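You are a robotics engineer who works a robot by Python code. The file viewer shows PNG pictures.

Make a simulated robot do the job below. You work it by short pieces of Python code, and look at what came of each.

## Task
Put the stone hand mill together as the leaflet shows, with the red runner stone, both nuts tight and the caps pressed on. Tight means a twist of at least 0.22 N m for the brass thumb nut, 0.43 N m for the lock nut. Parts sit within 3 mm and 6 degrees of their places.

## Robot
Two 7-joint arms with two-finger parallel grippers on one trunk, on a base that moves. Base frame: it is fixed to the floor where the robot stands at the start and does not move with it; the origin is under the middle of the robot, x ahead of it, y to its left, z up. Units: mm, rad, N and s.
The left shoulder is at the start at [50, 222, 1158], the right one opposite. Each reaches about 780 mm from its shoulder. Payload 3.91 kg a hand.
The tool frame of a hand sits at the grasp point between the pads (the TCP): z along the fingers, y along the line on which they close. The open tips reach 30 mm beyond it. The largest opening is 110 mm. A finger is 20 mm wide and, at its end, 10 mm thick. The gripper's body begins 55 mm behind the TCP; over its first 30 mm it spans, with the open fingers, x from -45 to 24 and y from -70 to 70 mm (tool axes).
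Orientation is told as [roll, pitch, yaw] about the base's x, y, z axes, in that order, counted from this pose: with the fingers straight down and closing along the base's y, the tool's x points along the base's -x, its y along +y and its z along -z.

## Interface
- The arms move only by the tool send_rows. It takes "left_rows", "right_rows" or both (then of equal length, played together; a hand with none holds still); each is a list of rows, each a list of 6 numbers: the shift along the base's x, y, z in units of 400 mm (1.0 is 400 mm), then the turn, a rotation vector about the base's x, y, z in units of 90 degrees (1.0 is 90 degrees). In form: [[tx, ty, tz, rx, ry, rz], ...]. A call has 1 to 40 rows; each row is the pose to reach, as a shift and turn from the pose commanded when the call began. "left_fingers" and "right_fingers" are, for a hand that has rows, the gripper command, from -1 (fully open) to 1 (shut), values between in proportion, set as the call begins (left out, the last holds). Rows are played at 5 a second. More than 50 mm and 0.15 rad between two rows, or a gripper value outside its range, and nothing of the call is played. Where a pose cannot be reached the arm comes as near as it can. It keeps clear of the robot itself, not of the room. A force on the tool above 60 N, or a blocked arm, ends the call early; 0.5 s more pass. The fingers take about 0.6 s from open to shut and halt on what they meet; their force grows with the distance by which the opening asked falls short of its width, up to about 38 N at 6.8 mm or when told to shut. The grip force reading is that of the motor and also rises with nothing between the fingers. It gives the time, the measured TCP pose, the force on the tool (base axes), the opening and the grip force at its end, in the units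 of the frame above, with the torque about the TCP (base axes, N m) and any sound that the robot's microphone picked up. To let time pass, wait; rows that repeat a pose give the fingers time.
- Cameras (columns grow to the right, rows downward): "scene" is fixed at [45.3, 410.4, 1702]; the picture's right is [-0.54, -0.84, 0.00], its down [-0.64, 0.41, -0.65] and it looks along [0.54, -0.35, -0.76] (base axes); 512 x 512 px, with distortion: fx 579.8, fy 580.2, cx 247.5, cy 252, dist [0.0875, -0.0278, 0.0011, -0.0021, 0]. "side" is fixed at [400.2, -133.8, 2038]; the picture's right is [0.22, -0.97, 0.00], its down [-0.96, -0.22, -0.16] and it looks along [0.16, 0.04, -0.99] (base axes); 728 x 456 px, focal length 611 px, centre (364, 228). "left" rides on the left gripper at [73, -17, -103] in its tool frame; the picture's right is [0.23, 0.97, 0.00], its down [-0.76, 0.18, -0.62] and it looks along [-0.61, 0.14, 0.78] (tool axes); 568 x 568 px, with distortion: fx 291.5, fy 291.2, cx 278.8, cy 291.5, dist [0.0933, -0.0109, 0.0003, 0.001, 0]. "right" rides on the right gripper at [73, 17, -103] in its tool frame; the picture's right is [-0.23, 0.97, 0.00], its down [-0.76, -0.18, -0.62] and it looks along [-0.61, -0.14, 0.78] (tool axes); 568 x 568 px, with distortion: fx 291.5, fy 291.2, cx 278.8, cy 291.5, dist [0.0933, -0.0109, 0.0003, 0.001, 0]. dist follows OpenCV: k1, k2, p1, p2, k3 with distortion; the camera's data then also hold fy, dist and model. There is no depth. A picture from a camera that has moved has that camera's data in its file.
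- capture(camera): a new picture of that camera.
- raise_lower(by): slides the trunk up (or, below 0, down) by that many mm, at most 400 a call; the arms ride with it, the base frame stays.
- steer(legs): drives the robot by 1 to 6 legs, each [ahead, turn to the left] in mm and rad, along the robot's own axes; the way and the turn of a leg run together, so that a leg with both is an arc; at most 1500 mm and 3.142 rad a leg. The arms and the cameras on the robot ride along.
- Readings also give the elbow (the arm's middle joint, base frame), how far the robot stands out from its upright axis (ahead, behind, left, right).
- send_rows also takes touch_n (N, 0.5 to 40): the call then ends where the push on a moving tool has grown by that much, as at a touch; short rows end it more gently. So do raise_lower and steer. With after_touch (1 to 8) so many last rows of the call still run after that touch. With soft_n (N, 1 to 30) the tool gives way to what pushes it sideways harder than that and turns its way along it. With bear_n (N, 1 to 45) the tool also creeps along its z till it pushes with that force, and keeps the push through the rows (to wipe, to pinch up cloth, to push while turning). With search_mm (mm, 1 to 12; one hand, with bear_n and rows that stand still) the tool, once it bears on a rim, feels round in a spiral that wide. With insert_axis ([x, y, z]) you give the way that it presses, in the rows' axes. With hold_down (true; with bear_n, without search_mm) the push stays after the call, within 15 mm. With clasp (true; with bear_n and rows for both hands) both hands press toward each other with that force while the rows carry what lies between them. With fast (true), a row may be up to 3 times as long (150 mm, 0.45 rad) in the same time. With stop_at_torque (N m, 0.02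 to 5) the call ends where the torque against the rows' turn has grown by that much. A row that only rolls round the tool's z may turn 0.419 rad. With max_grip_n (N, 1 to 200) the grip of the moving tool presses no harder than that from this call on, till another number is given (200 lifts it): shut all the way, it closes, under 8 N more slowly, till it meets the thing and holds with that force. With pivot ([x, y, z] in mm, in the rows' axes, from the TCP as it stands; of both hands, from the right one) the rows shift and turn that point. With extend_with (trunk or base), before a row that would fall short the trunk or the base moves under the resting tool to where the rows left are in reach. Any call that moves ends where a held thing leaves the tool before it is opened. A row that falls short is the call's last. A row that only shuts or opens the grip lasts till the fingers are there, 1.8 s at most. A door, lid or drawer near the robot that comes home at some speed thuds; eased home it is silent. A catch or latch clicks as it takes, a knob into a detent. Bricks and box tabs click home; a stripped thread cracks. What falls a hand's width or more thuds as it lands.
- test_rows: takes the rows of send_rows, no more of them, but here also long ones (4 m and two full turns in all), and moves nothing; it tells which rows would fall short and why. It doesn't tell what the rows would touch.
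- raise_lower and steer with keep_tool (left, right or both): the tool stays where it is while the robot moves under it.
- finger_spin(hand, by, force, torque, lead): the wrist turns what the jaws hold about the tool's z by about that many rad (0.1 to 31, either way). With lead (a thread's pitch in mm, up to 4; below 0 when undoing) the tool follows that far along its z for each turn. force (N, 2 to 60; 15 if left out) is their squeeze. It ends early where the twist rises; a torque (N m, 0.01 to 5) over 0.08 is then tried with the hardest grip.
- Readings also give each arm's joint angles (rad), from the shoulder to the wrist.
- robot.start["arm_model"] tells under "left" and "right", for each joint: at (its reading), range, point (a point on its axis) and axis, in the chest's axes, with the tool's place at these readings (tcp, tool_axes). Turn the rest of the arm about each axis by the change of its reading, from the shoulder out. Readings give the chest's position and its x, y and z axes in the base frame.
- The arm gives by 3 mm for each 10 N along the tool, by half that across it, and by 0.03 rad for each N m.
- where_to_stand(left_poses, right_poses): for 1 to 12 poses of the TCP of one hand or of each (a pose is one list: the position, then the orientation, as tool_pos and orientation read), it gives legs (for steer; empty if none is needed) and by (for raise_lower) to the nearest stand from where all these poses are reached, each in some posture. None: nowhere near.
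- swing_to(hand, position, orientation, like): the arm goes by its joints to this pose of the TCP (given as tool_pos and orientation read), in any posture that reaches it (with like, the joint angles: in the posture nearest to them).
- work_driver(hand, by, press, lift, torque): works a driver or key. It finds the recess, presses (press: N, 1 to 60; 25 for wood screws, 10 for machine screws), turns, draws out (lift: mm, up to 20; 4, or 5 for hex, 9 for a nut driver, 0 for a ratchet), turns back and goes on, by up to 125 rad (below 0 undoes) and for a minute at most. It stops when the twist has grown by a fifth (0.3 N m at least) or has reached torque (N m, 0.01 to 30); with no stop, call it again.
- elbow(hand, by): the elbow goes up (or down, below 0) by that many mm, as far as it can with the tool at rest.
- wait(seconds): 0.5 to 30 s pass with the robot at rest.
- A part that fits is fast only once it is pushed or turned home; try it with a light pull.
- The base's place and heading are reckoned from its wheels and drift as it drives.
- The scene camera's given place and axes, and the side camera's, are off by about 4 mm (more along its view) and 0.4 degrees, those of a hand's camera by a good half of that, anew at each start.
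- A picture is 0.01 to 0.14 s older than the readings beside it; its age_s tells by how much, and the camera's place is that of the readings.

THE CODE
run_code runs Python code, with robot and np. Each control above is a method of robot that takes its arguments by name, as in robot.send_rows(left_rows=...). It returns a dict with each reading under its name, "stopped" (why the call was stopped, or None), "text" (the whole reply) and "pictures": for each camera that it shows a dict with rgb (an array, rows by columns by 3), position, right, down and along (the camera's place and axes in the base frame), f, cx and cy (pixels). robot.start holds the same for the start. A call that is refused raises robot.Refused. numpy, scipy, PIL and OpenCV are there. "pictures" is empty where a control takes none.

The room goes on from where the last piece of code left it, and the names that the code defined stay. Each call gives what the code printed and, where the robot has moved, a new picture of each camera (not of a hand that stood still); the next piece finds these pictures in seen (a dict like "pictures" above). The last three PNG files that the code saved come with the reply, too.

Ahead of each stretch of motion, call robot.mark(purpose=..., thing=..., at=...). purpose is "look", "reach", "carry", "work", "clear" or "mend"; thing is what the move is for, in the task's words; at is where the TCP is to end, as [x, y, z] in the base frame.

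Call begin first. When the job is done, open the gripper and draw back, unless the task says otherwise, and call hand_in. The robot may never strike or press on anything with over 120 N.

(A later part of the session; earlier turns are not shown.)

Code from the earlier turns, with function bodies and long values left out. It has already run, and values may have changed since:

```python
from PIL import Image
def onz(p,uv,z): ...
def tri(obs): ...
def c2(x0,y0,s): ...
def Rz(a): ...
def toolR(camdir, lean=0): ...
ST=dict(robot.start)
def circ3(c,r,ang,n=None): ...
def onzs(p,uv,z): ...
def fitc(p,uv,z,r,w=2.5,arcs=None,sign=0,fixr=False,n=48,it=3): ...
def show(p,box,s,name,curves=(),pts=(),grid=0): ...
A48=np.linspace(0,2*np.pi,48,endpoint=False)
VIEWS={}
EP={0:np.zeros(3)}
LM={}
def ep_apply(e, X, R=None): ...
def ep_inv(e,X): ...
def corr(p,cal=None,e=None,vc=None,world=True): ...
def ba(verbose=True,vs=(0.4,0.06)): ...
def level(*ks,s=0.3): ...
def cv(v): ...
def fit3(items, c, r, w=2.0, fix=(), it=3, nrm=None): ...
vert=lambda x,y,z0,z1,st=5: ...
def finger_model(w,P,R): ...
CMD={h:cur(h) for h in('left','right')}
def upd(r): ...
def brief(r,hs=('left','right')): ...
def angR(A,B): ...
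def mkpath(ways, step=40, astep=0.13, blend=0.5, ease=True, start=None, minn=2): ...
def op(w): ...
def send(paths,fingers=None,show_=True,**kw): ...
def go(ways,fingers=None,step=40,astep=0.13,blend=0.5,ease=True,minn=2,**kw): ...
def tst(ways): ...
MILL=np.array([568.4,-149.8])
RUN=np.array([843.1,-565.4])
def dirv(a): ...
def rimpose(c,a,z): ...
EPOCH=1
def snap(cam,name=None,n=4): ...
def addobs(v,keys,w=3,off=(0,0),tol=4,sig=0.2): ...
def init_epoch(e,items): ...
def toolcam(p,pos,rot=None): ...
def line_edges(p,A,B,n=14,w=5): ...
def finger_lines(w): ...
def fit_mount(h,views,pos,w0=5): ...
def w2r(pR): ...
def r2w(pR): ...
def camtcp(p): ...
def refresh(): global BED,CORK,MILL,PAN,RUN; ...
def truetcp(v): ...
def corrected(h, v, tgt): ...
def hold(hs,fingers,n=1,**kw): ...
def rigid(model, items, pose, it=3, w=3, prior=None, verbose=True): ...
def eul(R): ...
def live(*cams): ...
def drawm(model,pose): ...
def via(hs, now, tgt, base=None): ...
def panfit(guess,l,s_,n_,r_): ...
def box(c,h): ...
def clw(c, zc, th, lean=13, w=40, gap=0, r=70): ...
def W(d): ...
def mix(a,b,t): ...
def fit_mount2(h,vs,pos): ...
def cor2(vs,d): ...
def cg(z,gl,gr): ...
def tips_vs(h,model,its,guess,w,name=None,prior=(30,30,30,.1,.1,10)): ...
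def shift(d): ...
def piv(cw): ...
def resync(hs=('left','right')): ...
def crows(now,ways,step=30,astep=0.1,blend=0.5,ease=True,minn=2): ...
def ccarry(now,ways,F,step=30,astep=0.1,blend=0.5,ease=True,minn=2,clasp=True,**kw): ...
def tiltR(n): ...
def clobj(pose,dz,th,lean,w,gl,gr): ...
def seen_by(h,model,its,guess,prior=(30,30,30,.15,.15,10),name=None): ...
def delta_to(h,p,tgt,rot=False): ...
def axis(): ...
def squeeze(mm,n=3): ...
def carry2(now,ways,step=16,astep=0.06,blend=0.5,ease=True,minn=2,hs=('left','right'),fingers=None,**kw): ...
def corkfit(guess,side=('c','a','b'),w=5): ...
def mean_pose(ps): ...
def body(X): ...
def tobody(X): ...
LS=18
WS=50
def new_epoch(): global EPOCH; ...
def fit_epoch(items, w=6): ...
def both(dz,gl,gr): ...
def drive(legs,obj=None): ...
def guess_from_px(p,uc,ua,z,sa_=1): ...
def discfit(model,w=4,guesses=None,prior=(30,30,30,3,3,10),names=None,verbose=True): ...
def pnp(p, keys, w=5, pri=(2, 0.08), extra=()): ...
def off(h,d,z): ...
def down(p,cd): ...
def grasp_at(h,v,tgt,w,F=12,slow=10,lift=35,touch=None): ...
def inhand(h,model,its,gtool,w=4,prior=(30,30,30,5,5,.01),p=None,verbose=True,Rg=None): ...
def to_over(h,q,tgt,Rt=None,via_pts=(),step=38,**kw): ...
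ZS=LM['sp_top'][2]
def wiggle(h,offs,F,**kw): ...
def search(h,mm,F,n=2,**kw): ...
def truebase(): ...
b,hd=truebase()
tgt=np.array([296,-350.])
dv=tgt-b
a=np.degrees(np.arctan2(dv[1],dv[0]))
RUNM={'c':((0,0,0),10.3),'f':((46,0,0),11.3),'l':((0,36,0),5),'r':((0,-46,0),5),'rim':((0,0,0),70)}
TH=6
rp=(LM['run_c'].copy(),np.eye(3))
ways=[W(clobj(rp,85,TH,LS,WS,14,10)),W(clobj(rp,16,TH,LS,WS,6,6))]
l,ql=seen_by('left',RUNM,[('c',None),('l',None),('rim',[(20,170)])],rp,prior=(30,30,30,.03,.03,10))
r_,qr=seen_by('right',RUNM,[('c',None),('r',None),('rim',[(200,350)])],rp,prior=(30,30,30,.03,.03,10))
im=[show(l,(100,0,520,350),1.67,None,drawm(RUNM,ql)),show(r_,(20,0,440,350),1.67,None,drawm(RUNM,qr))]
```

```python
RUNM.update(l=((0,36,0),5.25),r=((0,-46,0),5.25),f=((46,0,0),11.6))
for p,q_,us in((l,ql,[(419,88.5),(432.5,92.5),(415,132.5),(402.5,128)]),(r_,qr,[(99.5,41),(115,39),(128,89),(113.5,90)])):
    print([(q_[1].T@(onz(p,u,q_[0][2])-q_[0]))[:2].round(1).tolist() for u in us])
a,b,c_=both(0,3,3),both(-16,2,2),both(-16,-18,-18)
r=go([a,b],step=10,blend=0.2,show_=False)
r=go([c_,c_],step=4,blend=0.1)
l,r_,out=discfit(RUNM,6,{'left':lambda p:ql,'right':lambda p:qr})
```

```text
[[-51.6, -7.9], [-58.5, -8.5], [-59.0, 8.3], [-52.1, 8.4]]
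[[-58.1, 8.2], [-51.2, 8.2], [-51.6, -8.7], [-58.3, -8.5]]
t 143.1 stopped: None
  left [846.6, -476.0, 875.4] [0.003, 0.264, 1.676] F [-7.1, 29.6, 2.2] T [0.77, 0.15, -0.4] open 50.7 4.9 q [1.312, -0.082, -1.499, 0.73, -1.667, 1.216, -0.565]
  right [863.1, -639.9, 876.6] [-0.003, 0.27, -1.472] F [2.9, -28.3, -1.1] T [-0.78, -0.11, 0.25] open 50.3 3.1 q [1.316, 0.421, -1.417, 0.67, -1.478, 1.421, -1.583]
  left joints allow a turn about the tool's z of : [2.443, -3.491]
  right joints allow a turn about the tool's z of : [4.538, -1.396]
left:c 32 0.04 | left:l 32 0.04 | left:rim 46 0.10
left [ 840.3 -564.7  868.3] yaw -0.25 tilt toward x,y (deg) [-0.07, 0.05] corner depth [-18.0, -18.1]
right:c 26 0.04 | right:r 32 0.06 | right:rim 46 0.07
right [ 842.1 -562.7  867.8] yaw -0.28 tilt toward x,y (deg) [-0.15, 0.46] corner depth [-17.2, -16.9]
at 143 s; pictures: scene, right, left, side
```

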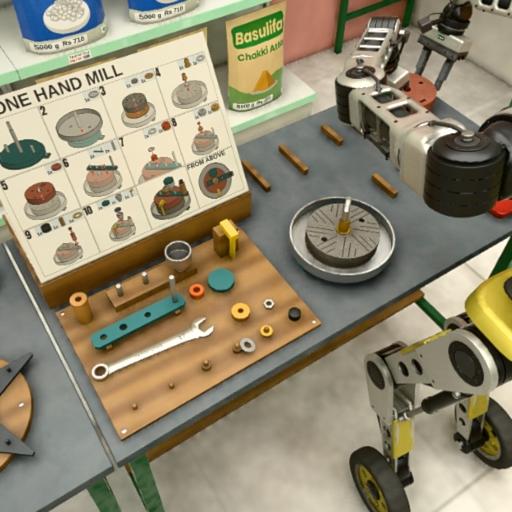

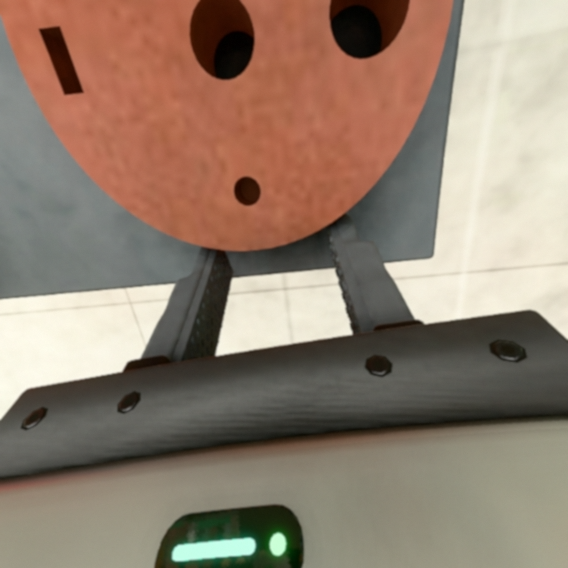

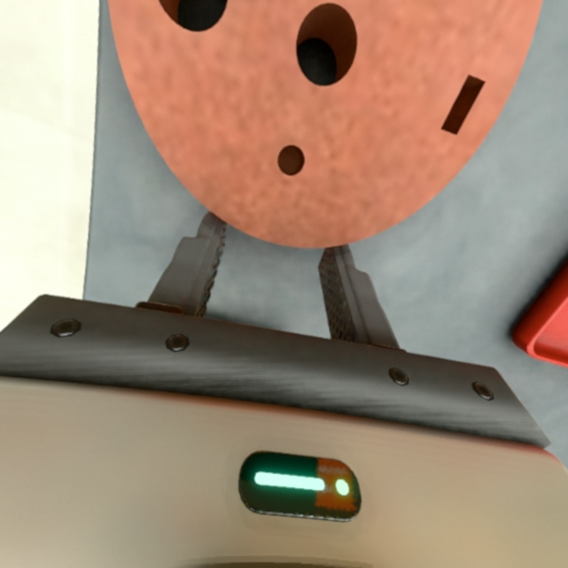

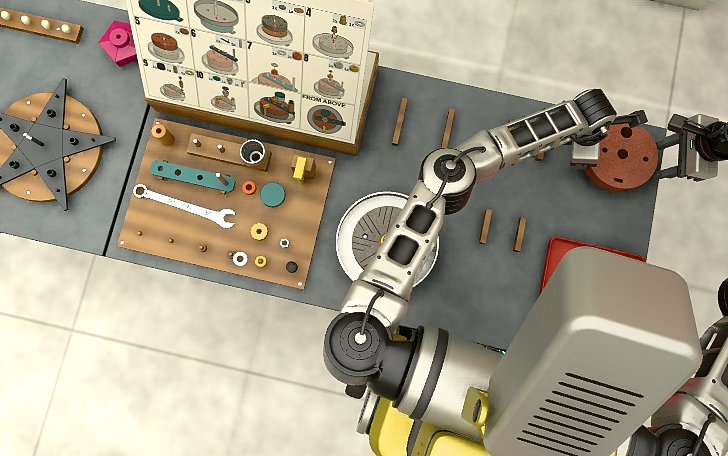

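```python
m=mean_pose(out);OBJ=(m[0],Rz(-0.27))
robot.mark(purpose='carry',thing='red runner stone',at=W(clw(MILL,894,6,LS,WS))['right'][0].tolist())
tg=(OBJ[0]+[0,0,26],OBJ[1]);r=carry2(OBJ,[tg],step=8)
l,r_,out=discfit(RUNM,6)
ok=r['left_ft_force'][2]+r['right_ft_force'][2]<-8 and min(o[0][2] for o in out)>880
if ok:
    m=mean_pose(out);OBJ=(m[0],tiltR(m[1][:,2])@Rz(-0.27))
    ways=[((815,-530,925),Rz(-2)),((765,-440,985),Rz(-10)),((735,-385,1012),Rz(-18))]
    print(tst([via(['left','right'],OBJ,w) for w in ways]))
    r=carry2(OBJ,ways,step=18);OBJ=(np.array(ways[-1][0],float),ways[-1][1])
    l,r_,out=discfit(RUNM,7)
```

```text
t 144.3 stopped: None
  left [847.5, -475.3, 896.9] [0.004, 0.26, 1.677] F [-3.5, 27.0, -7.1] T [0.81, 0.11, -0.39] open 51.4 4.1 q [1.351, -0.066, -1.492, 0.775, -1.656, 1.253, -0.532]
  right [863.7, -639.7, 899.4] [-0.006, 0.27, -1.477] F [3.4, -28.1, -5.2] T [-0.81, -0.15, 0.2] open 50.3 3.4 q [1.353, 0.45, -1.414, 0.731, -1.477, 1.457, -1.539]
  left joints allow a turn about the tool's z of : [2.443, -3.491]
  right joints allow a turn about the tool's z of : [4.538, -1.396]
left:c 32 0.02 | left:l 32 0.03 | left:rim 46 0.07
left [ 842.3 -563.8  888.3] yaw -0.44 tilt toward x,y (deg) [1.32, 1.42] corner depth [-17.5, -16.4]
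right:c 26 0.03 | right:r 32 0.04 | right:rim 45 0.07
right [ 843.2 -563.1  888.8] yaw -0.44 tilt toward x,y (deg) [1.24, 1.3] corner depth [-15.7, -16.7]
every row is in reach
t 147.9 stopped: None
  left [764.3, -299.3, 1024.7] [-0.021, 0.231, 1.388] F [11.2, 36.7, -4.5] T [1.04, -0.23, 0.2] open 51.8 7.5 q [1.503, 0.648, -1.379, 1.738, -1.496, 1.518, -0.546]
  right [733.4, -459.3, 1019.9] [0.022, 0.267, -1.766] F [-11.5, -37.7, -7.1] T [-1.14, 0.19, 0.39] open 50.8 3.9 q [1.504, 0.586, -1.407, 1.791, -1.541, 1.445, -0.291]
  left joints allow a turn about the tool's z of : [2.443, -3.491]
  right joints allow a turn about the tool's z of : [3.316, -2.618]
left:c 32 0.05 | left:l 32 0.05 | left:rim 46 0.11
left [ 737.9 -386.1 1009.3] yaw -16.61 tilt toward x,y (deg) [4.2, -2.7] corner depth [-14.8, -9.8]
right:c 27 0.06 | right:r 32 0.04 | right:rim 46 0.11
right [ 740.  -384.9 1008.3] yaw -16.73 tilt toward x,y (deg) [4.19, -2.72] corner depth [-9.6, -14.8]
at 148 s; pictures: scene, right, left, side
```

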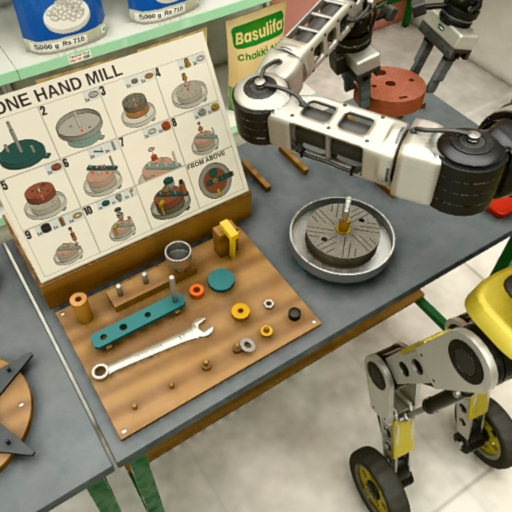

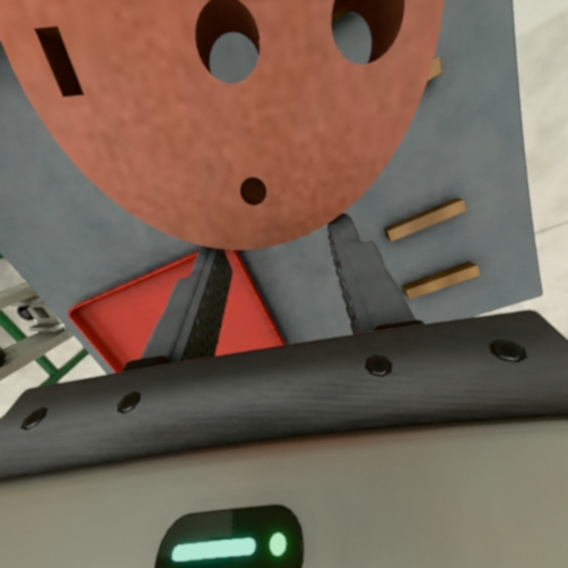

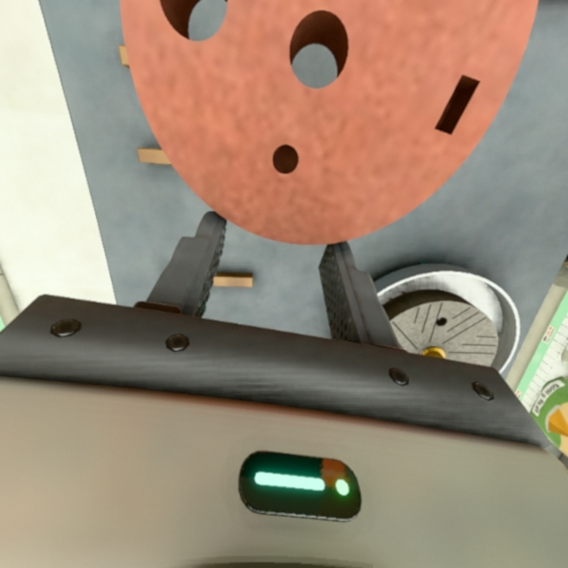

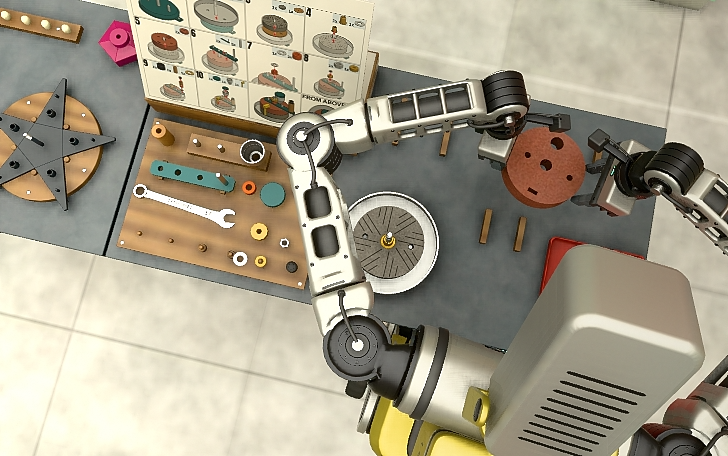

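```python
r=upd(robot.wait(seconds=1.0));brief(r)
l,r_,out=discfit(RUNM,4)
```

```text
t 148.9 stopped: None
  left [764.2, -299.5, 1024.9] [-0.019, 0.231, 1.39] F [10.4, 37.5, -3.6] T [1.07, -0.17, 0.18] open 51.8 7.6 q [1.504, 0.648, -1.379, 1.738, -1.496, 1.52, -0.545]
  right [733.5, -459.5, 1019.7] [0.022, 0.267, -1.766] F [-10.7, -37.0, -6.8] T [-1.15, 0.2, 0.33] open 50.8 3.9 q [1.504, 0.586, -1.407, 1.789, -1.539, 1.445, -0.293]
  left_mean force : [10.54, 37.44, -4.83]
  right_mean force : [-10.59, -37.22, -7.06]
left:c 32 0.04 | left:l 32 0.04 | left:rim 46 0.09
left [ 737.9 -386.4 1009.2] yaw -16.53 tilt toward x,y (deg) [4.25, -2.91] corner depth [-14.8, -9.7]
right:c 27 0.04 | right:r 32 0.04 | right:rim 46 0.10
right [ 739.9 -385.2 1008.4] yaw -16.67 tilt toward x,y (deg) [4.18, -2.95] corner depth [-9.7, -14.8]
at 149 s; pictures: scene, side
```

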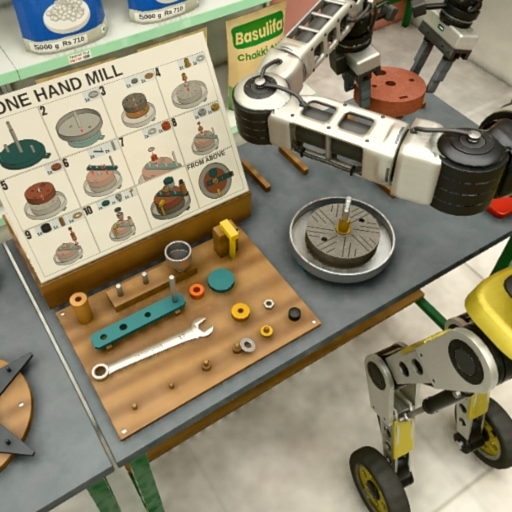

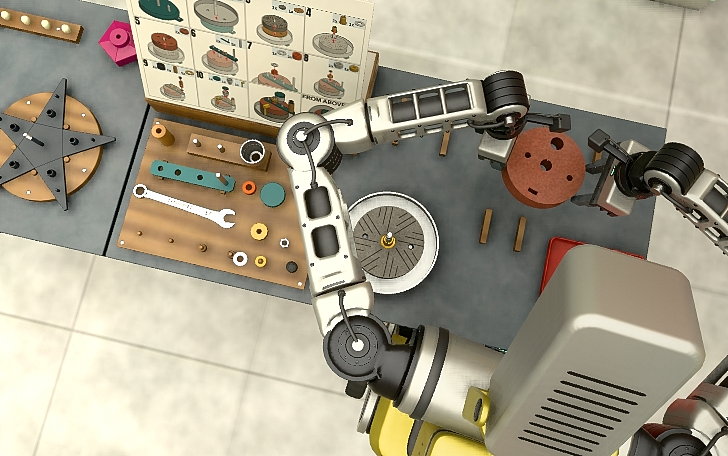

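```python
OBJ=mean_pose(out)
OBJ=drive([[-131,0],[0,float(np.radians(28.5))]],OBJ);print(OBJ[0],eul(OBJ[1]),truebase())
l,r_,out=discfit(RUNM,5,names={'left':'left14','right':'right14'})
```

```text
t 156.2 stopped: None
  left [557.4, -71.8, 1024.4] [-0.017, 0.231, 1.884] F [-7.9, 37.5, -4.0] T [1.07, 0.43, 0.17] open 51.7 6.7 q [1.503, 0.648, -1.379, 1.737, -1.494, 1.52, -0.545]
  right [605.7, -228.5, 1021.3] [0.018, 0.273, -1.273] F [8.7, -38.1, -7.4] T [-1.08, -0.44, 0.36] open 50.9 3.8 q [1.503, 0.588, -1.403, 1.789, -1.536, 1.445, -0.297]
[176.1, -329.5, 0.369]
[ 577.6 -152.7 1008.8] [1.6, 4.88, 11.36] (array([ 163.7, -332.1]), np.float64(20.862773467279442))
left:c 32 0.04 | left:l 32 0.04 | left:rim 45 0.10
left [ 572.  -154.2 1008.1] yaw 11.77 tilt toward x,y (deg) [5.03, -0.34] corner depth [-14.7, -9.8]
right:c 27 0.06 | right:r 32 0.02 | right:rim 46 0.11
right [ 572.2 -153.2 1007.3] yaw 11.74 tilt toward x,y (deg) [4.88, -0.19] corner depth [-9.9, -14.9]
at 156 s; pictures: scene, right, left, side
```

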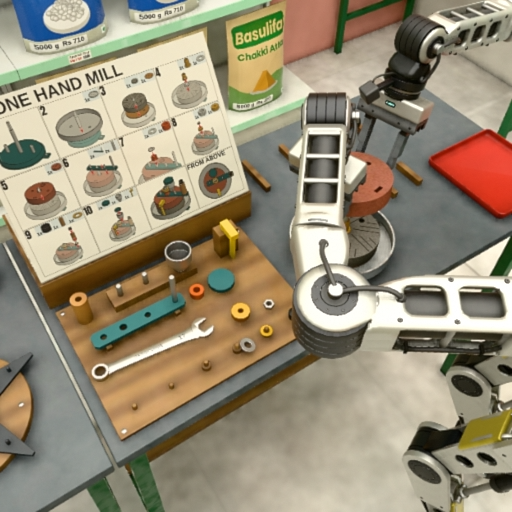

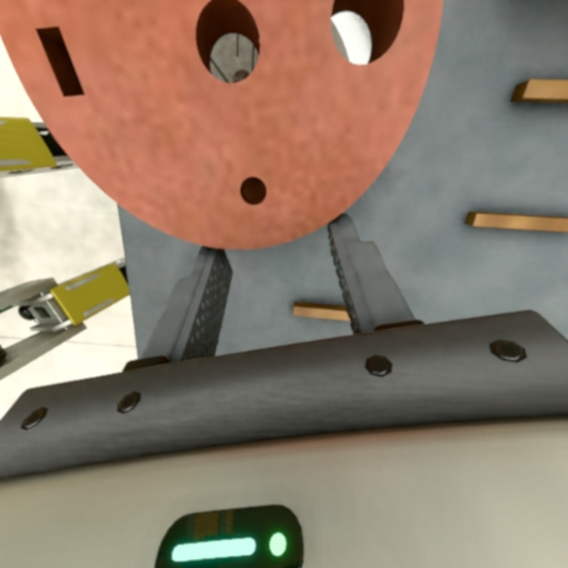

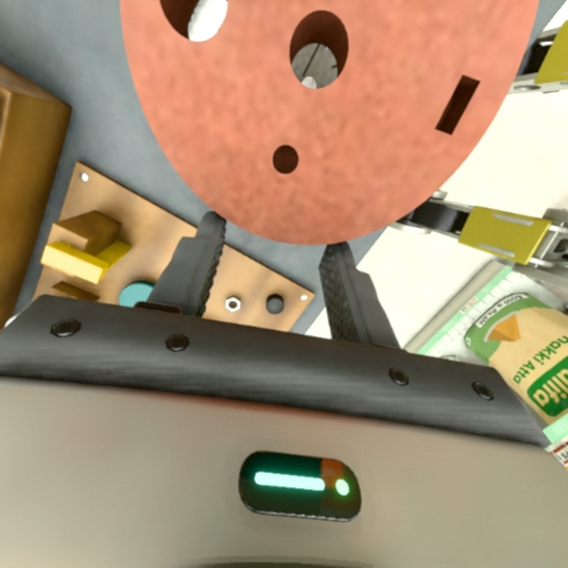

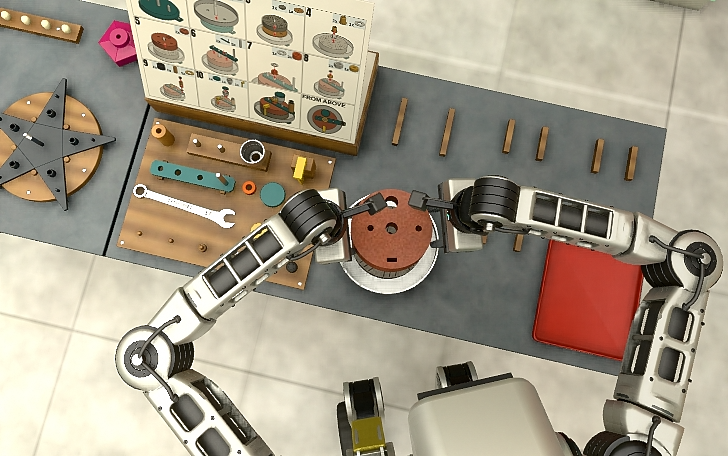

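```python
init_epoch(EPOCH,[('left14','board_scr2',(84,177)),('left14','hexnut',(233,304)),('left14','board_scr',(304,297))])
fit_epoch([('left14',['board_scr2','hexnut','board_scr'])],w=3)
def runfit(side_its=(('l',None),('r',None),('rim',[(140,220)]))):
    l,r_,out=discfit(RUNM,5,verbose=False);m=mean_pose(out);s_,=live('side')
    q=rigid(RUNM,[(s_,k,a,0) for k,a in side_its],m,w=3,prior=[30,30,.03,.01,.01,10]);print('side',q[0],'yaw %.2f'%eul(q[1])[2])
    return l,r_,s_,out,q
l,r_,s_,out,q=runfit()
OBJ=(q[0],tiltR(mean_pose(out)[1][:,2])@Rz(np.mean([eul(o[1])[2] for o in out]+[eul(q[1])[2]])))
SP=np.array([568.85,-148.25])
ways=[((*SP,1006),Rz(1)),((*SP,ZS+41),Rz(0))]
r=carry2(OBJ,ways,step=8,astep=0.04)
l,r_,s_,out,q=runfit()
show(s_,(340,180,440,280),7,'a.png',drawm(RUNM,q),pts=[LM['sp_top']])
```

```text
epoch [-12.2   1.2   0.4] 0.23148937315278317
[('left14', 'board_scr2'), ('left14', 'hexnut'), ('left14', 'board_scr')]
epoch [-11.6   0.9   0.6] 0.3617194166062916
[('left14', 'board_scr2'), ('left14', 'hexnut'), ('left14', 'board_scr')]
epoch [-11.6   0.9   0.6] 0.3611572993880259
left [ 572.  -148.6 1008.1] yaw 12.63 tilt toward x,y (deg) [5.02, -0.3] corner depth [-14.8, -9.9]
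right [ 572.2 -147.6 1007.3] yaw 12.59 tilt toward x,y (deg) [4.93, -0.17] corner depth [-9.8, -14.8]
side:l 32 0.08 | side:r 32 0.14 | side:rim 26 0.09
side [ 573.3 -148.4 1007.7] yaw 12.67
t 158.4 stopped: None
  left [568.7, -65.6, 1015.2] [-0.097, 0.264, 1.645] F [-1.1, 39.4, -5.1] T [1.14, 0.21, 0.29] open 51.2 7.1 q [1.464, 0.656, -1.361, 1.702, -1.508, 1.473, -0.826]
  right [582.5, -228.2, 1014.2] [0.107, 0.235, -1.469] F [1.6, -39.8, -6.8] T [-1.19, -0.17, 0.15] open 50.9 4.4 q [1.525, 0.581, -1.454, 1.957, -1.698, 1.445, 0.091]
  left joints allow a turn about the tool's z of : [2.094, -3.84]
  right joints allow a turn about the tool's z of : [2.967, -2.967]
left [ 567.4 -146.7 1000.9] yaw 0.23 tilt toward x,y (deg) [-0.23, -1.3] corner depth [-14.2, -9.8]
right [ 568.4 -145.6 1001.7] yaw 0.07 tilt toward x,y (deg) [-0.08, -1.4] corner depth [-9.7, -14.7]
side:l 32 0.07 | side:r 32 0.11 | side:rim 25 0.14
side [ 568.  -147.7 1001.3] yaw 0.15
at 158 s; pictures: scene, right, left, side, a.png
```

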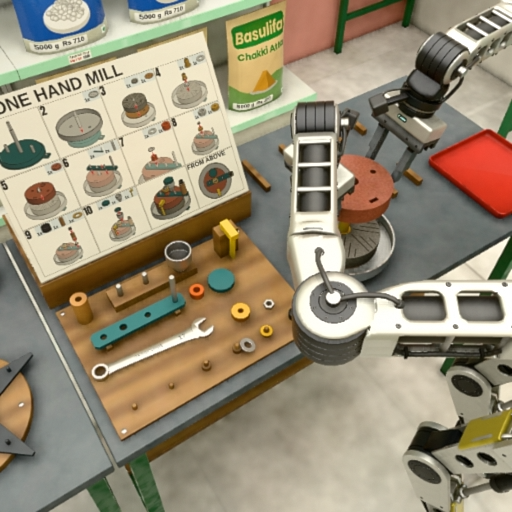

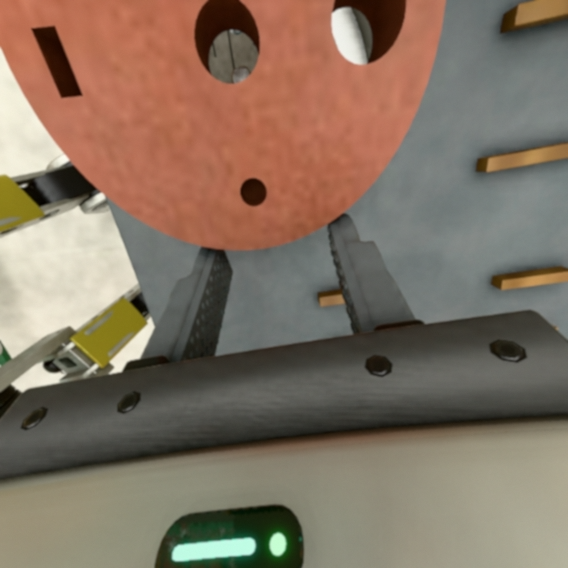

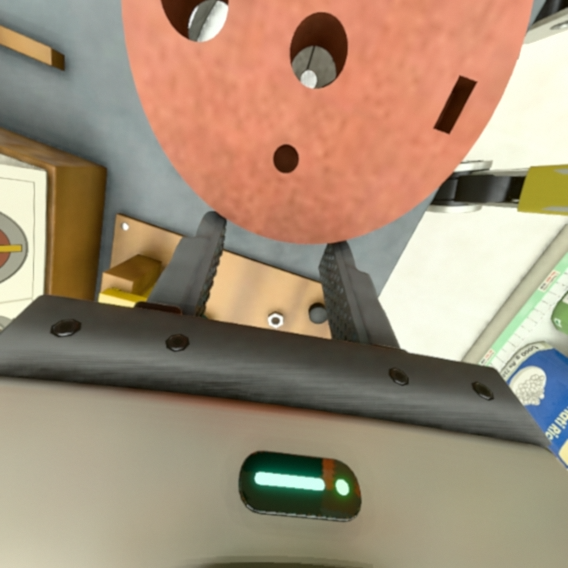

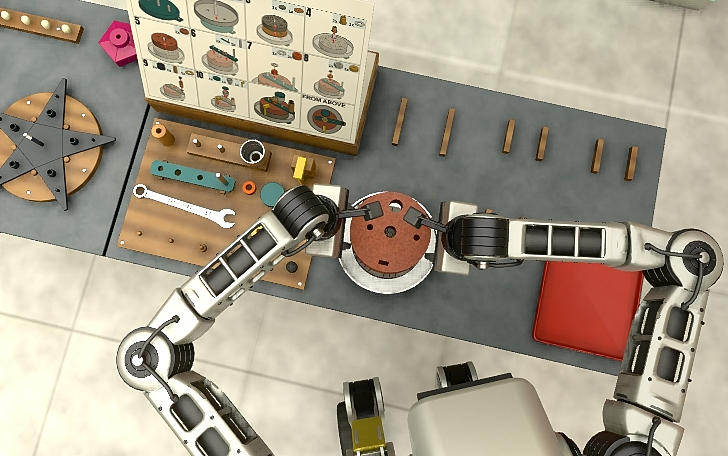

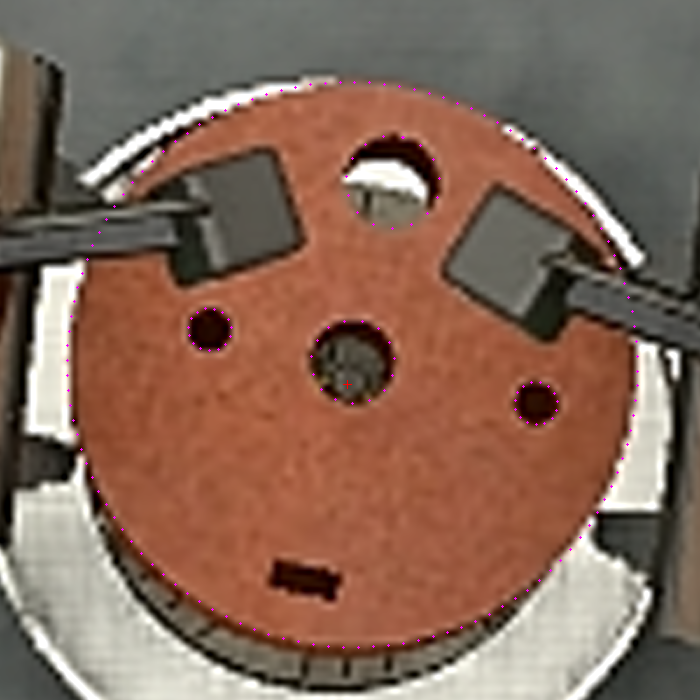

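```python
OBJ=(np.array([568.0,-147.3,1001.3]),tiltR(mean_pose(out)[1][:,2])@Rz(0.15))
ways=[((*SP,995),Rz(0)),((*SP,943),Rz(0))]
r=carry2(OBJ,ways,step=10,astep=0.02)
l,r_,s_,out,q=runfit()
for p,o in((l,out[0]),(r_,out[1])):
    f=fitc(p,(*SP,ZS),None,4.1,w=5);print(p['cam'],'spindle',None if f is None else (f['c'],f['r'].round(1),round(f['rms'],2)),'stone',o[0])
im=[show(l,(250,0,390,120),5,None,drawm(RUNM,out[0])+[circ3((*SP,904),8.2,A48)]),show(r_,(160,0,300,120),5,None,drawm(RUNM,out[1])+[circ3((*SP,904),8.2,A48)])]
Image.fromarray(np.hstack(im)).save('a.png')
```

```text
t 160.4 stopped: None
  left [569.2, -68.1, 955.4] [-0.094, 0.285, 1.639] F [-1.4, 35.9, -6.2] T [0.98, 0.24, 0.11] open 51.2 6.7 q [1.346, 0.658, -1.405, 1.684, -1.585, 1.36, -0.871]
  right [583.2, -230.9, 955.1] [0.098, 0.218, -1.476] F [1.2, -35.3, -6.3] T [-1.07, -0.19, 0.15] open 50.9 4.1 q [1.424, 0.579, -1.531, 1.944, -1.819, 1.368, 0.094]
  left joints allow a turn about the tool's z of : [2.094, -3.84]
  right joints allow a turn about the tool's z of : [2.967, -3.142]
left [ 568.7 -148.5  941.3] yaw -0.12 tilt toward x,y (deg) [0.13, 0.19] corner depth [-14.2, -9.5]
right [ 566.5 -148.7  941.2] yaw -0.07 tilt toward x,y (deg) [0.02, 0.63] corner depth [-10.1, -15.1]
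side:l 32 0.12 | side:r 32 0.13 | side:rim 22 0.12
side [ 568.1 -149.8  941.3] yaw -0.18
left spindle (array([ 570.1, -147.2,  957.9]), np.float64(4.1), 0.1) stone [ 568.7 -148.5  941.3]
right spindle (array([ 568.8, -148.7,  957.9]), np.float64(4.3), 0.28) stone [ 566.5 -148.7  941.2]
at 160 s; pictures: scene, right, left, side, a.png
```

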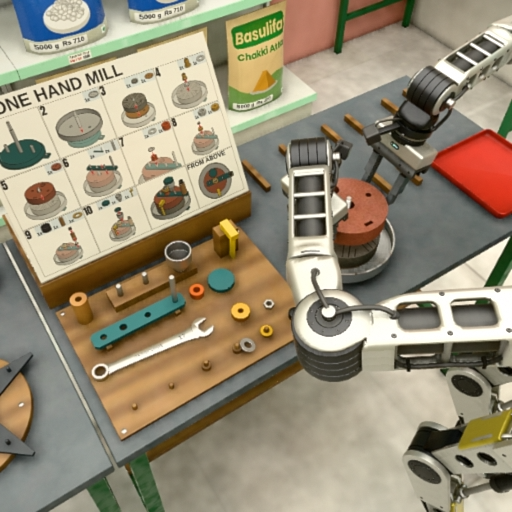

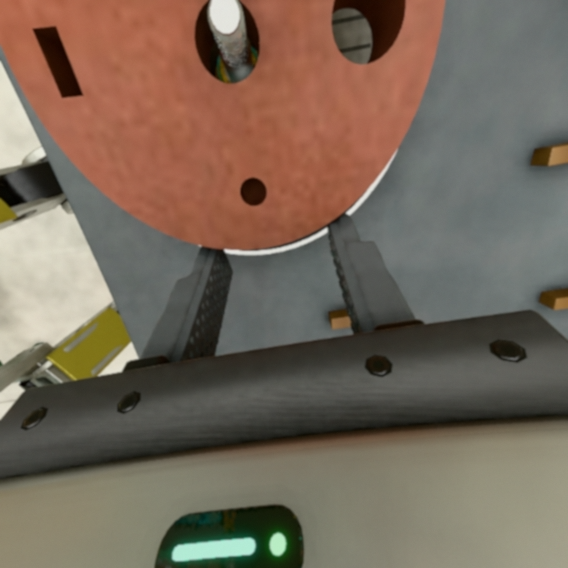

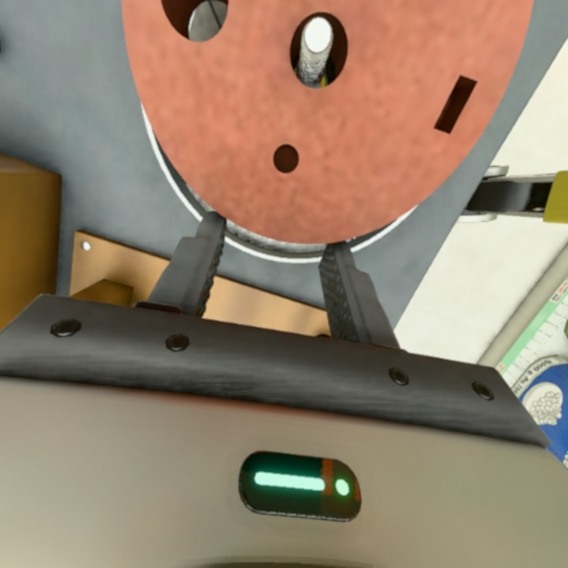

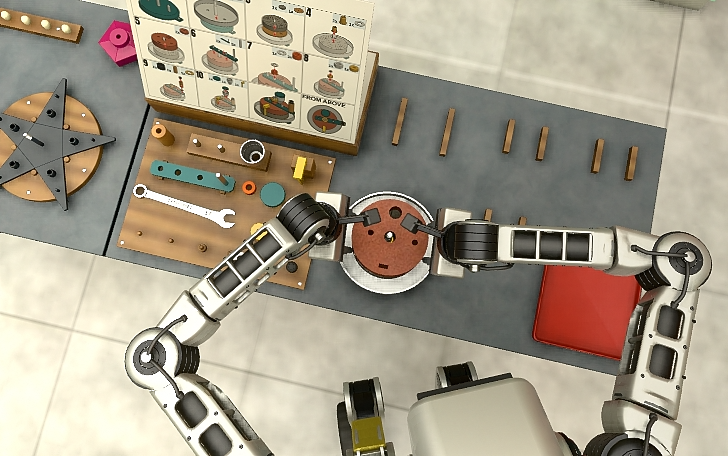

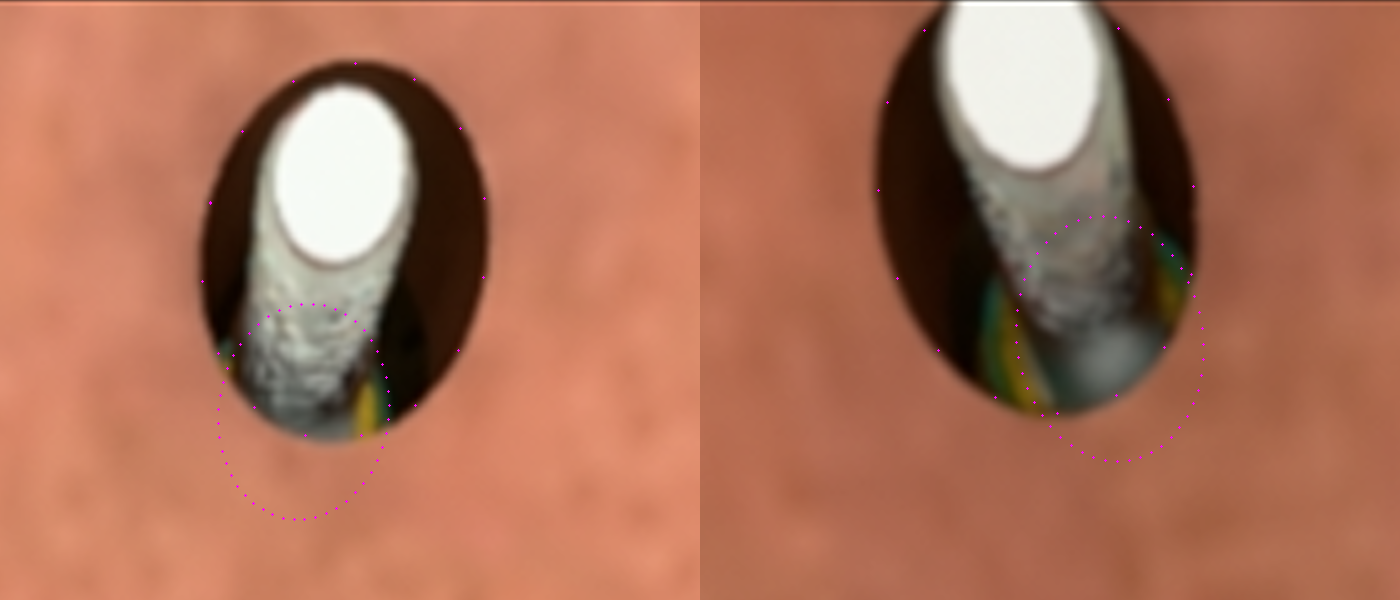

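```python
OBJ=(np.array([SP[0]-1.5,SP[1]-0.9,941.3]),tiltR([0.001,0.006,1])@Rz(-0.1))
ways=[((*SP,940),Rz(0)),((*SP,926),Rz(0))]
r=carry2(OBJ,ways,step=3.5,astep=0.02,blend=0.2);OBJ=(np.array(ways[-1][0],float),ways[-1][1])
l,r_,out=discfit(RUNM,5,verbose=False)
if r['left_ft_force'][2]+r['right_ft_force'][2]<-7 and mean_pose(out)[0][2]<930:
    tg=(np.array([*SP,906.]),Rz(0));r=carry2(OBJ,[tg],step=4.5);OBJ=tg
    l,r_,out=discfit(RUNM,5,verbose=False)
```

```text
t 162.2 stopped: None
  left [570.2, -66.6, 937.5] [-0.096, 0.284, 1.641] F [-1.2, 37.2, -6.5] T [1.05, 0.19, 0.19] open 51.3 6.0 q [1.319, 0.654, -1.419, 1.667, -1.611, 1.332, -0.883]
  right [584.2, -228.3, 938.4] [0.105, 0.22, -1.473] F [1.1, -36.9, -6.6] T [-1.14, -0.19, 0.2] open 50.9 4.4 q [1.395, 0.574, -1.55, 1.927, -1.857, 1.34, 0.086]
  left joints allow a turn about the tool's z of : [2.094, -3.84]
  right joints allow a turn about the tool's z of : [3.316, -3.142]
left [ 569.5 -148.4  925.1] yaw -0.00 tilt toward x,y (deg) [-0.22, 0.51] corner depth [-13.9, -9.5]
right [ 569.7 -146.1  924.7] yaw 0.03 tilt toward x,y (deg) [-0.22, 1.11] corner depth [-10.3, -15.3]
t 163.7 stopped: None
  left [569.6, -66.5, 919.2] [-0.097, 0.286, 1.645] F [0.0, 35.4, -5.6] T [0.98, 0.21, 0.24] open 51.2 5.6 q [1.286, 0.651, -1.433, 1.655, -1.637, 1.297, -0.895]
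  right [584.4, -229.1, 919.3] [0.105, 0.22, -1.471] F [-0.2, -35.7, -6.6] T [-1.08, -0.17, 0.22] open 50.9 4.7 q [1.358, 0.572, -1.573, 1.915, -1.901, 1.307, 0.082]
  left joints allow a turn about the tool's z of : [2.094, -3.84]
  right joints allow a turn about the tool's z of : [3.491, -3.142]
left [ 569.9 -148.9  906.5] yaw 0.17 tilt toward x,y (deg) [-0.29, 0.35] corner depth [-13.5, -9.0]
right [ 569.7 -147.5  905.6] yaw 0.16 tilt toward x,y (deg) [-0.15, -1.7] corner depth [-9.0, -13.9]
at 164 s; pictures: scene, right, left, side
```

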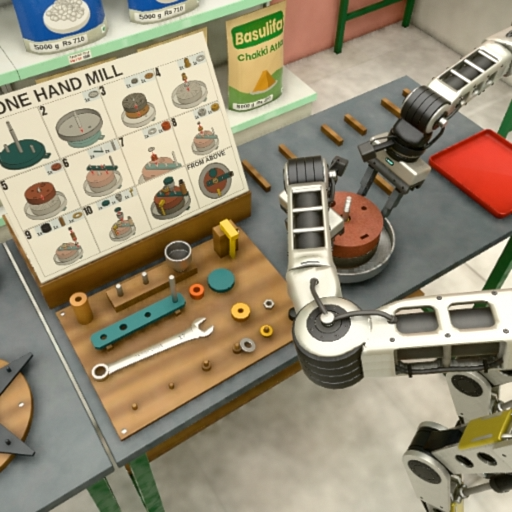

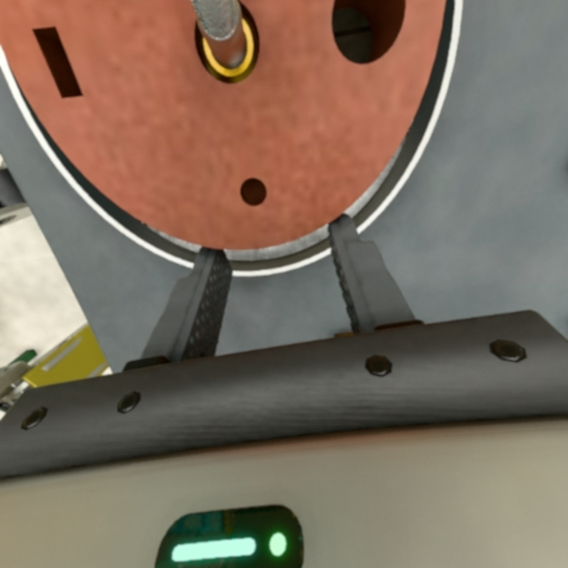

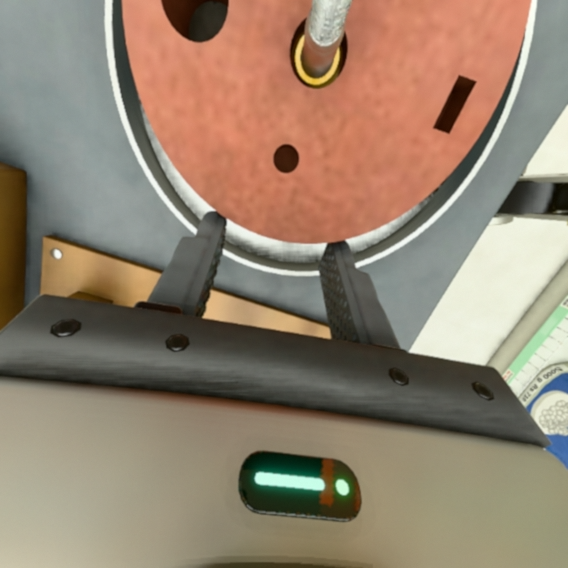

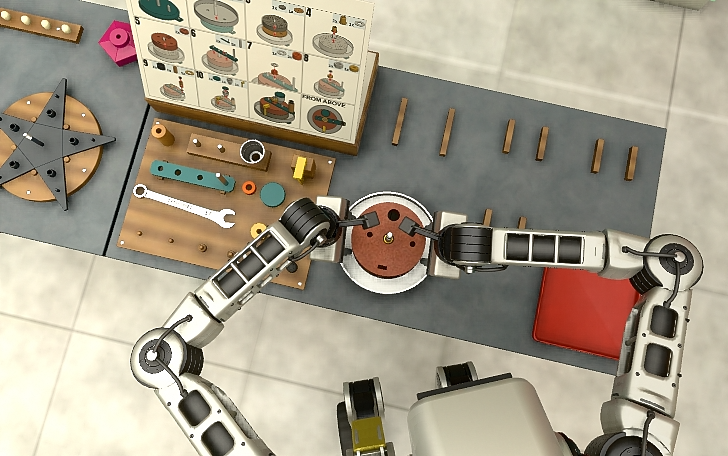

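```python
r=carry2(OBJ,[(np.array([*SP,897.]),Rz(0))],step=2.5,touch_n=4)
l,r_,out=discfit(RUNM,5,verbose=False)
```

```text
t 164.9 stopped: stopped in row 3 (right hand): the force on the tool changed by as much as was asked; the commanded pose now lies on the row's line, as far along as the tool got
  left [569.0, -65.7, 917.8] [-0.099, 0.283, 1.645] F [-0.4, 1.2, -0.3] T [0.04, 0.02, 0.01] open 49.8 0.2 q [1.286, 0.651, -1.438, 1.655, -1.642, 1.292, -0.892]
  right [584.5, -229.4, 918.8] [0.103, 0.215, -1.465] F [0.4, -2.9, 0.3] T [-0.07, -0.01, 0.04] open 49.6 0.0 q [1.358, 0.569, -1.574, 1.908, -1.895, 1.309, 0.073]
  left joints allow a turn about the tool's z of : [2.094, -3.84]
  right joints allow a turn about the tool's z of : [3.491, -3.142]
  stopped in row 3 (right hand) : the force on the tool changed by as much as was asked; the commanded pose now lies on the row's line, as far along as the tool got
left [ 568.5 -146.7  905.5] yaw 0.62 tilt toward x,y (deg) [-0.05, 0.96] corner depth [-13.7, -8.8]
right [ 569.8 -146.9  905.3] yaw 0.68 tilt toward x,y (deg) [0.2, -1.23] corner depth [-9.3, -14.4]
at 165 s; pictures: scene, side
```

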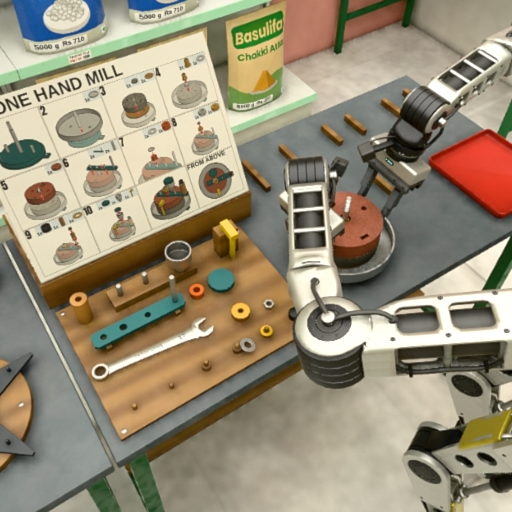

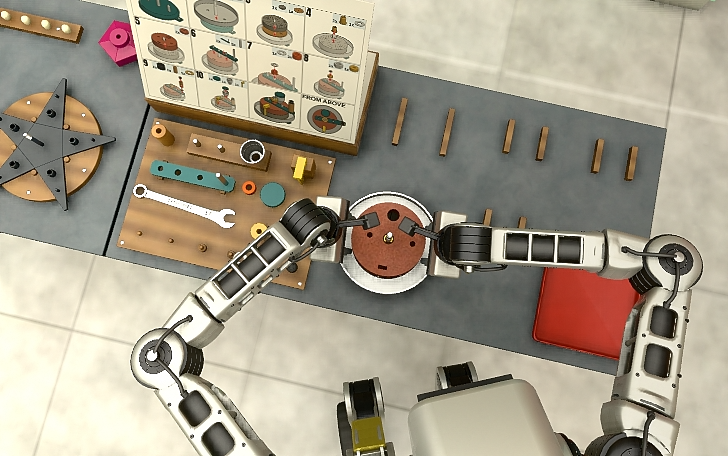

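```python
for h in('left','right'): CMD[h]=camtcp(snap(h))
u=axis();u[2]=0
b,hd=truebase();print(b,hd)
def bodypose(x,y,z,cd,lean=0): return (np.array([*b,0])+Rz(hd)@np.array([x,y,z]),toolR(cd+hd,lean))
w1={h:off(h,5,2) for h in CMD};w2={h:off(h,16,45) for h in CMD}
w3=W({'left':bodypose(440,170,1025,268),'right':bodypose(400,-190,1030,88,8)})
print(tst([w1,w2,w3]))
robot.mark(purpose='clear',thing='red runner stone',at=w3['right'][0].tolist())
r=go([w1,w2,w3],step=25,blend=0.3,show_=False)
robot.mark(purpose='reach',thing='drive pin',at=w2r(down((679,216,890),270))[0].tolist())
tgt=np.array([190,-182.]);dv=tgt-b;a=np.degrees(np.arctan2(dv[1],dv[0]));print(a,np.linalg.norm(dv))
drive([[0,float(np.radians(a-hd))],[float(np.linalg.norm(dv)),0],[0,float(np.radians(1-a))]]);print(truebase())
```

```text
[ 166.3 -332.4] 21.718674563316657
every row is in reach
81.05689473014691 152.2900738695973
t 174.7 stopped: None
  left [628.2, 18.2, 1026.1] [-0.002, 0.006, 1.593] F [-0.1, 0.7, -0.2] T [0.0, -0.03, -0.01] open 49.7 0.1 q [1.548, 0.735, -1.415, 1.791, -1.555, 1.705, -0.557]
  right [614.1, -343.1, 1031.3] [-0.002, 0.146, -1.55] F [0.6, 0.2, 0.2] T [-0.02, -0.01, 0.01] open 49.6 0.0 q [1.534, 0.953, -1.386, 1.983, -1.457, 1.593, -0.489]
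[195.3, -177.3, 0.064]
(array([ 184.1, -180.2]), np.float64(4.243461811826547))
at 175 s; pictures: scene, right, left, side
```

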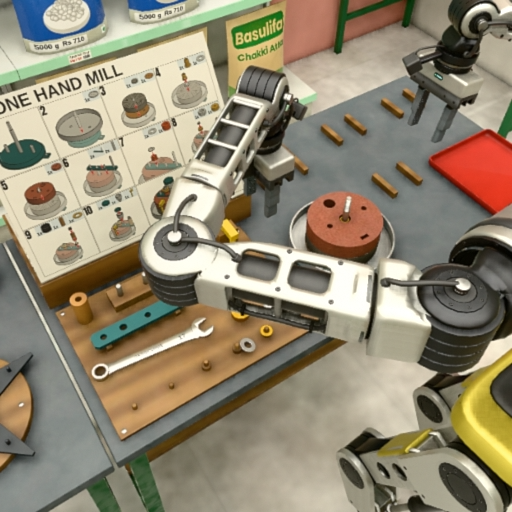

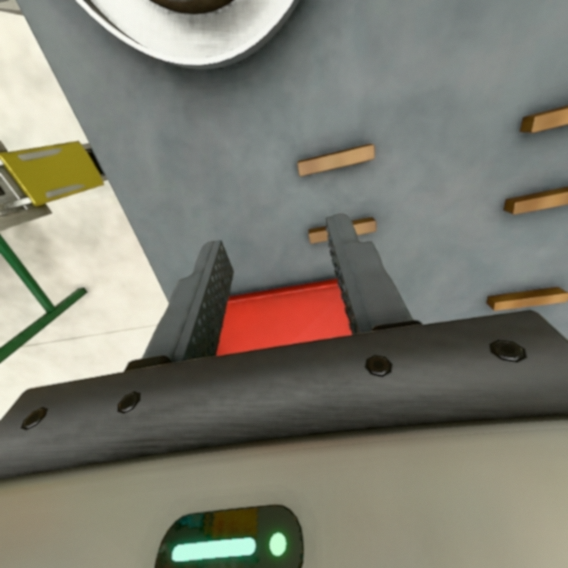

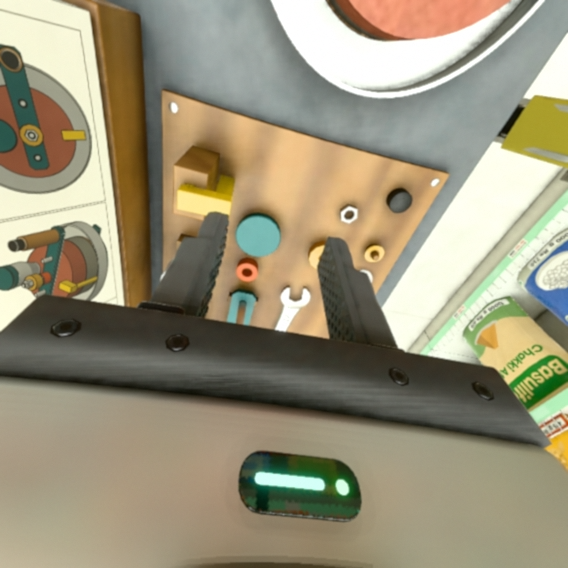

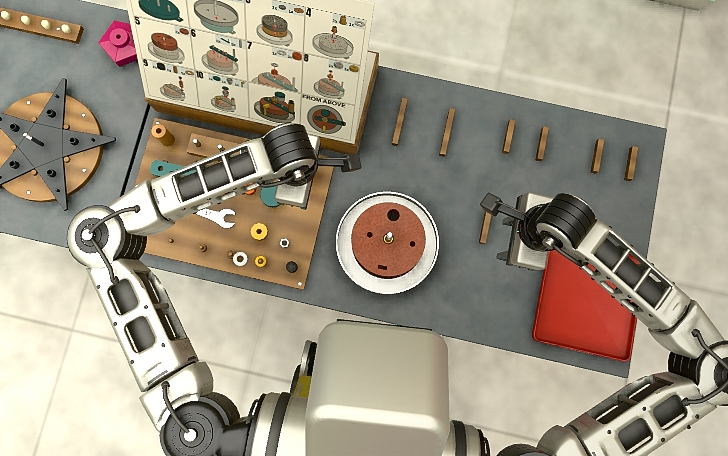

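```python
snap('left','left15',8);snap('side','side3',6);snap('scene','scene4',6)
CMD['left']=camtcp(VIEWS['left15']);CMD['right']=camtcp(snap('right'))
init_epoch(EPOCH,[('left15','board_scr2',(174,107)),('left15','hexnut',(349,214)),('left15','board_scr',(435,182)),('left15','orange',(247,271))])
addobs('left15',['board_scr2','hexnut','board_scr','orange','lid','brasswash'],w=3)
addobs('left14',['board_scr2','hexnut','board_scr'],w=3);addobs('right13',['run_c','run_feed','run_R'],w=3)
ba(False,vs=(0.8,0.08));refresh();print(EP[EPOCH],truebase(),MILL,LM['sp_top'])
s_,n_,l=cv('side3'),cv('scene4'),cv('left15')
RP=rigid(RUNM,[(s_,k,None,0) for k in('l','r','f','rim')]+[(n_,k,None,0) for k in('l','r')]+[(n_,'rim',[(-110,40)],0)],((*SP,905.5),Rz(0.6)),w=3,prior=[30,30,30,.01,.01,10]);print(RP[0],eul(RP[1]))
# leaflet plane
sl=c2(120,0,5);sb2=c2(0,20,5)
Lp=[tri([(cv('side0'),sl(1173,718)),(cv('scene0'),sb2(1240,858))]),tri([(cv('side0'),sl(1272,14)),(cv('scene0'),sb2(1015,57))]),tri([(cv('side0'),sl(908,465)),(cv('scene0'),sb2(930,718))]),tri([(cv('side0'),sl(898,643)),(cv('scene0'),sb2(998,940))])]
print(Lp)
Image.fromarray(np.rot90(show(l,(0,30,140,310),5,None),-1)).save('a.png')
show(l,(150,130,300,300),6,'b.png',grid=10)
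```

```text
epoch [-16.1  -1.9   0.1] 0.9683978148807455
left15 ['board_scr2', 'hexnut', 'board_scr', 'orange', 'lid', 'brasswash']
left14 ['board_scr2', 'hexnut', 'board_scr']
right13 ['run_c', 'run_feed', 'run_R']
[-16.6  -2.4   0.1] (array([ 178.7, -180.2]), np.float64(3.735417240599428)) [ 568.6 -148.4] [ 568.8 -148.1  957.9]
side:l 32 0.10 | side:r 32 0.13 | side:f 32 0.10 | side:rim 105 0.18 | scene:l 32 0.09 | scene:r 32 0.11 | scene:rim 48 0.08
[ 568.9 -148.2  905.8] [0.0, 0.0, 0.77]
[(array([739.1, -44.1, 889.8]), [0.0, 0.0]), (array([ 887.9,  -45.2, 1154.8]), [1.3, 1.3]), (array([783. ,  63.2, 981.6]), [0.4, 0.4]), (array([740.5,  64.7, 903.2]), [0.3, 0.3])]
at 175 s; pictures: a.png, b.png
```

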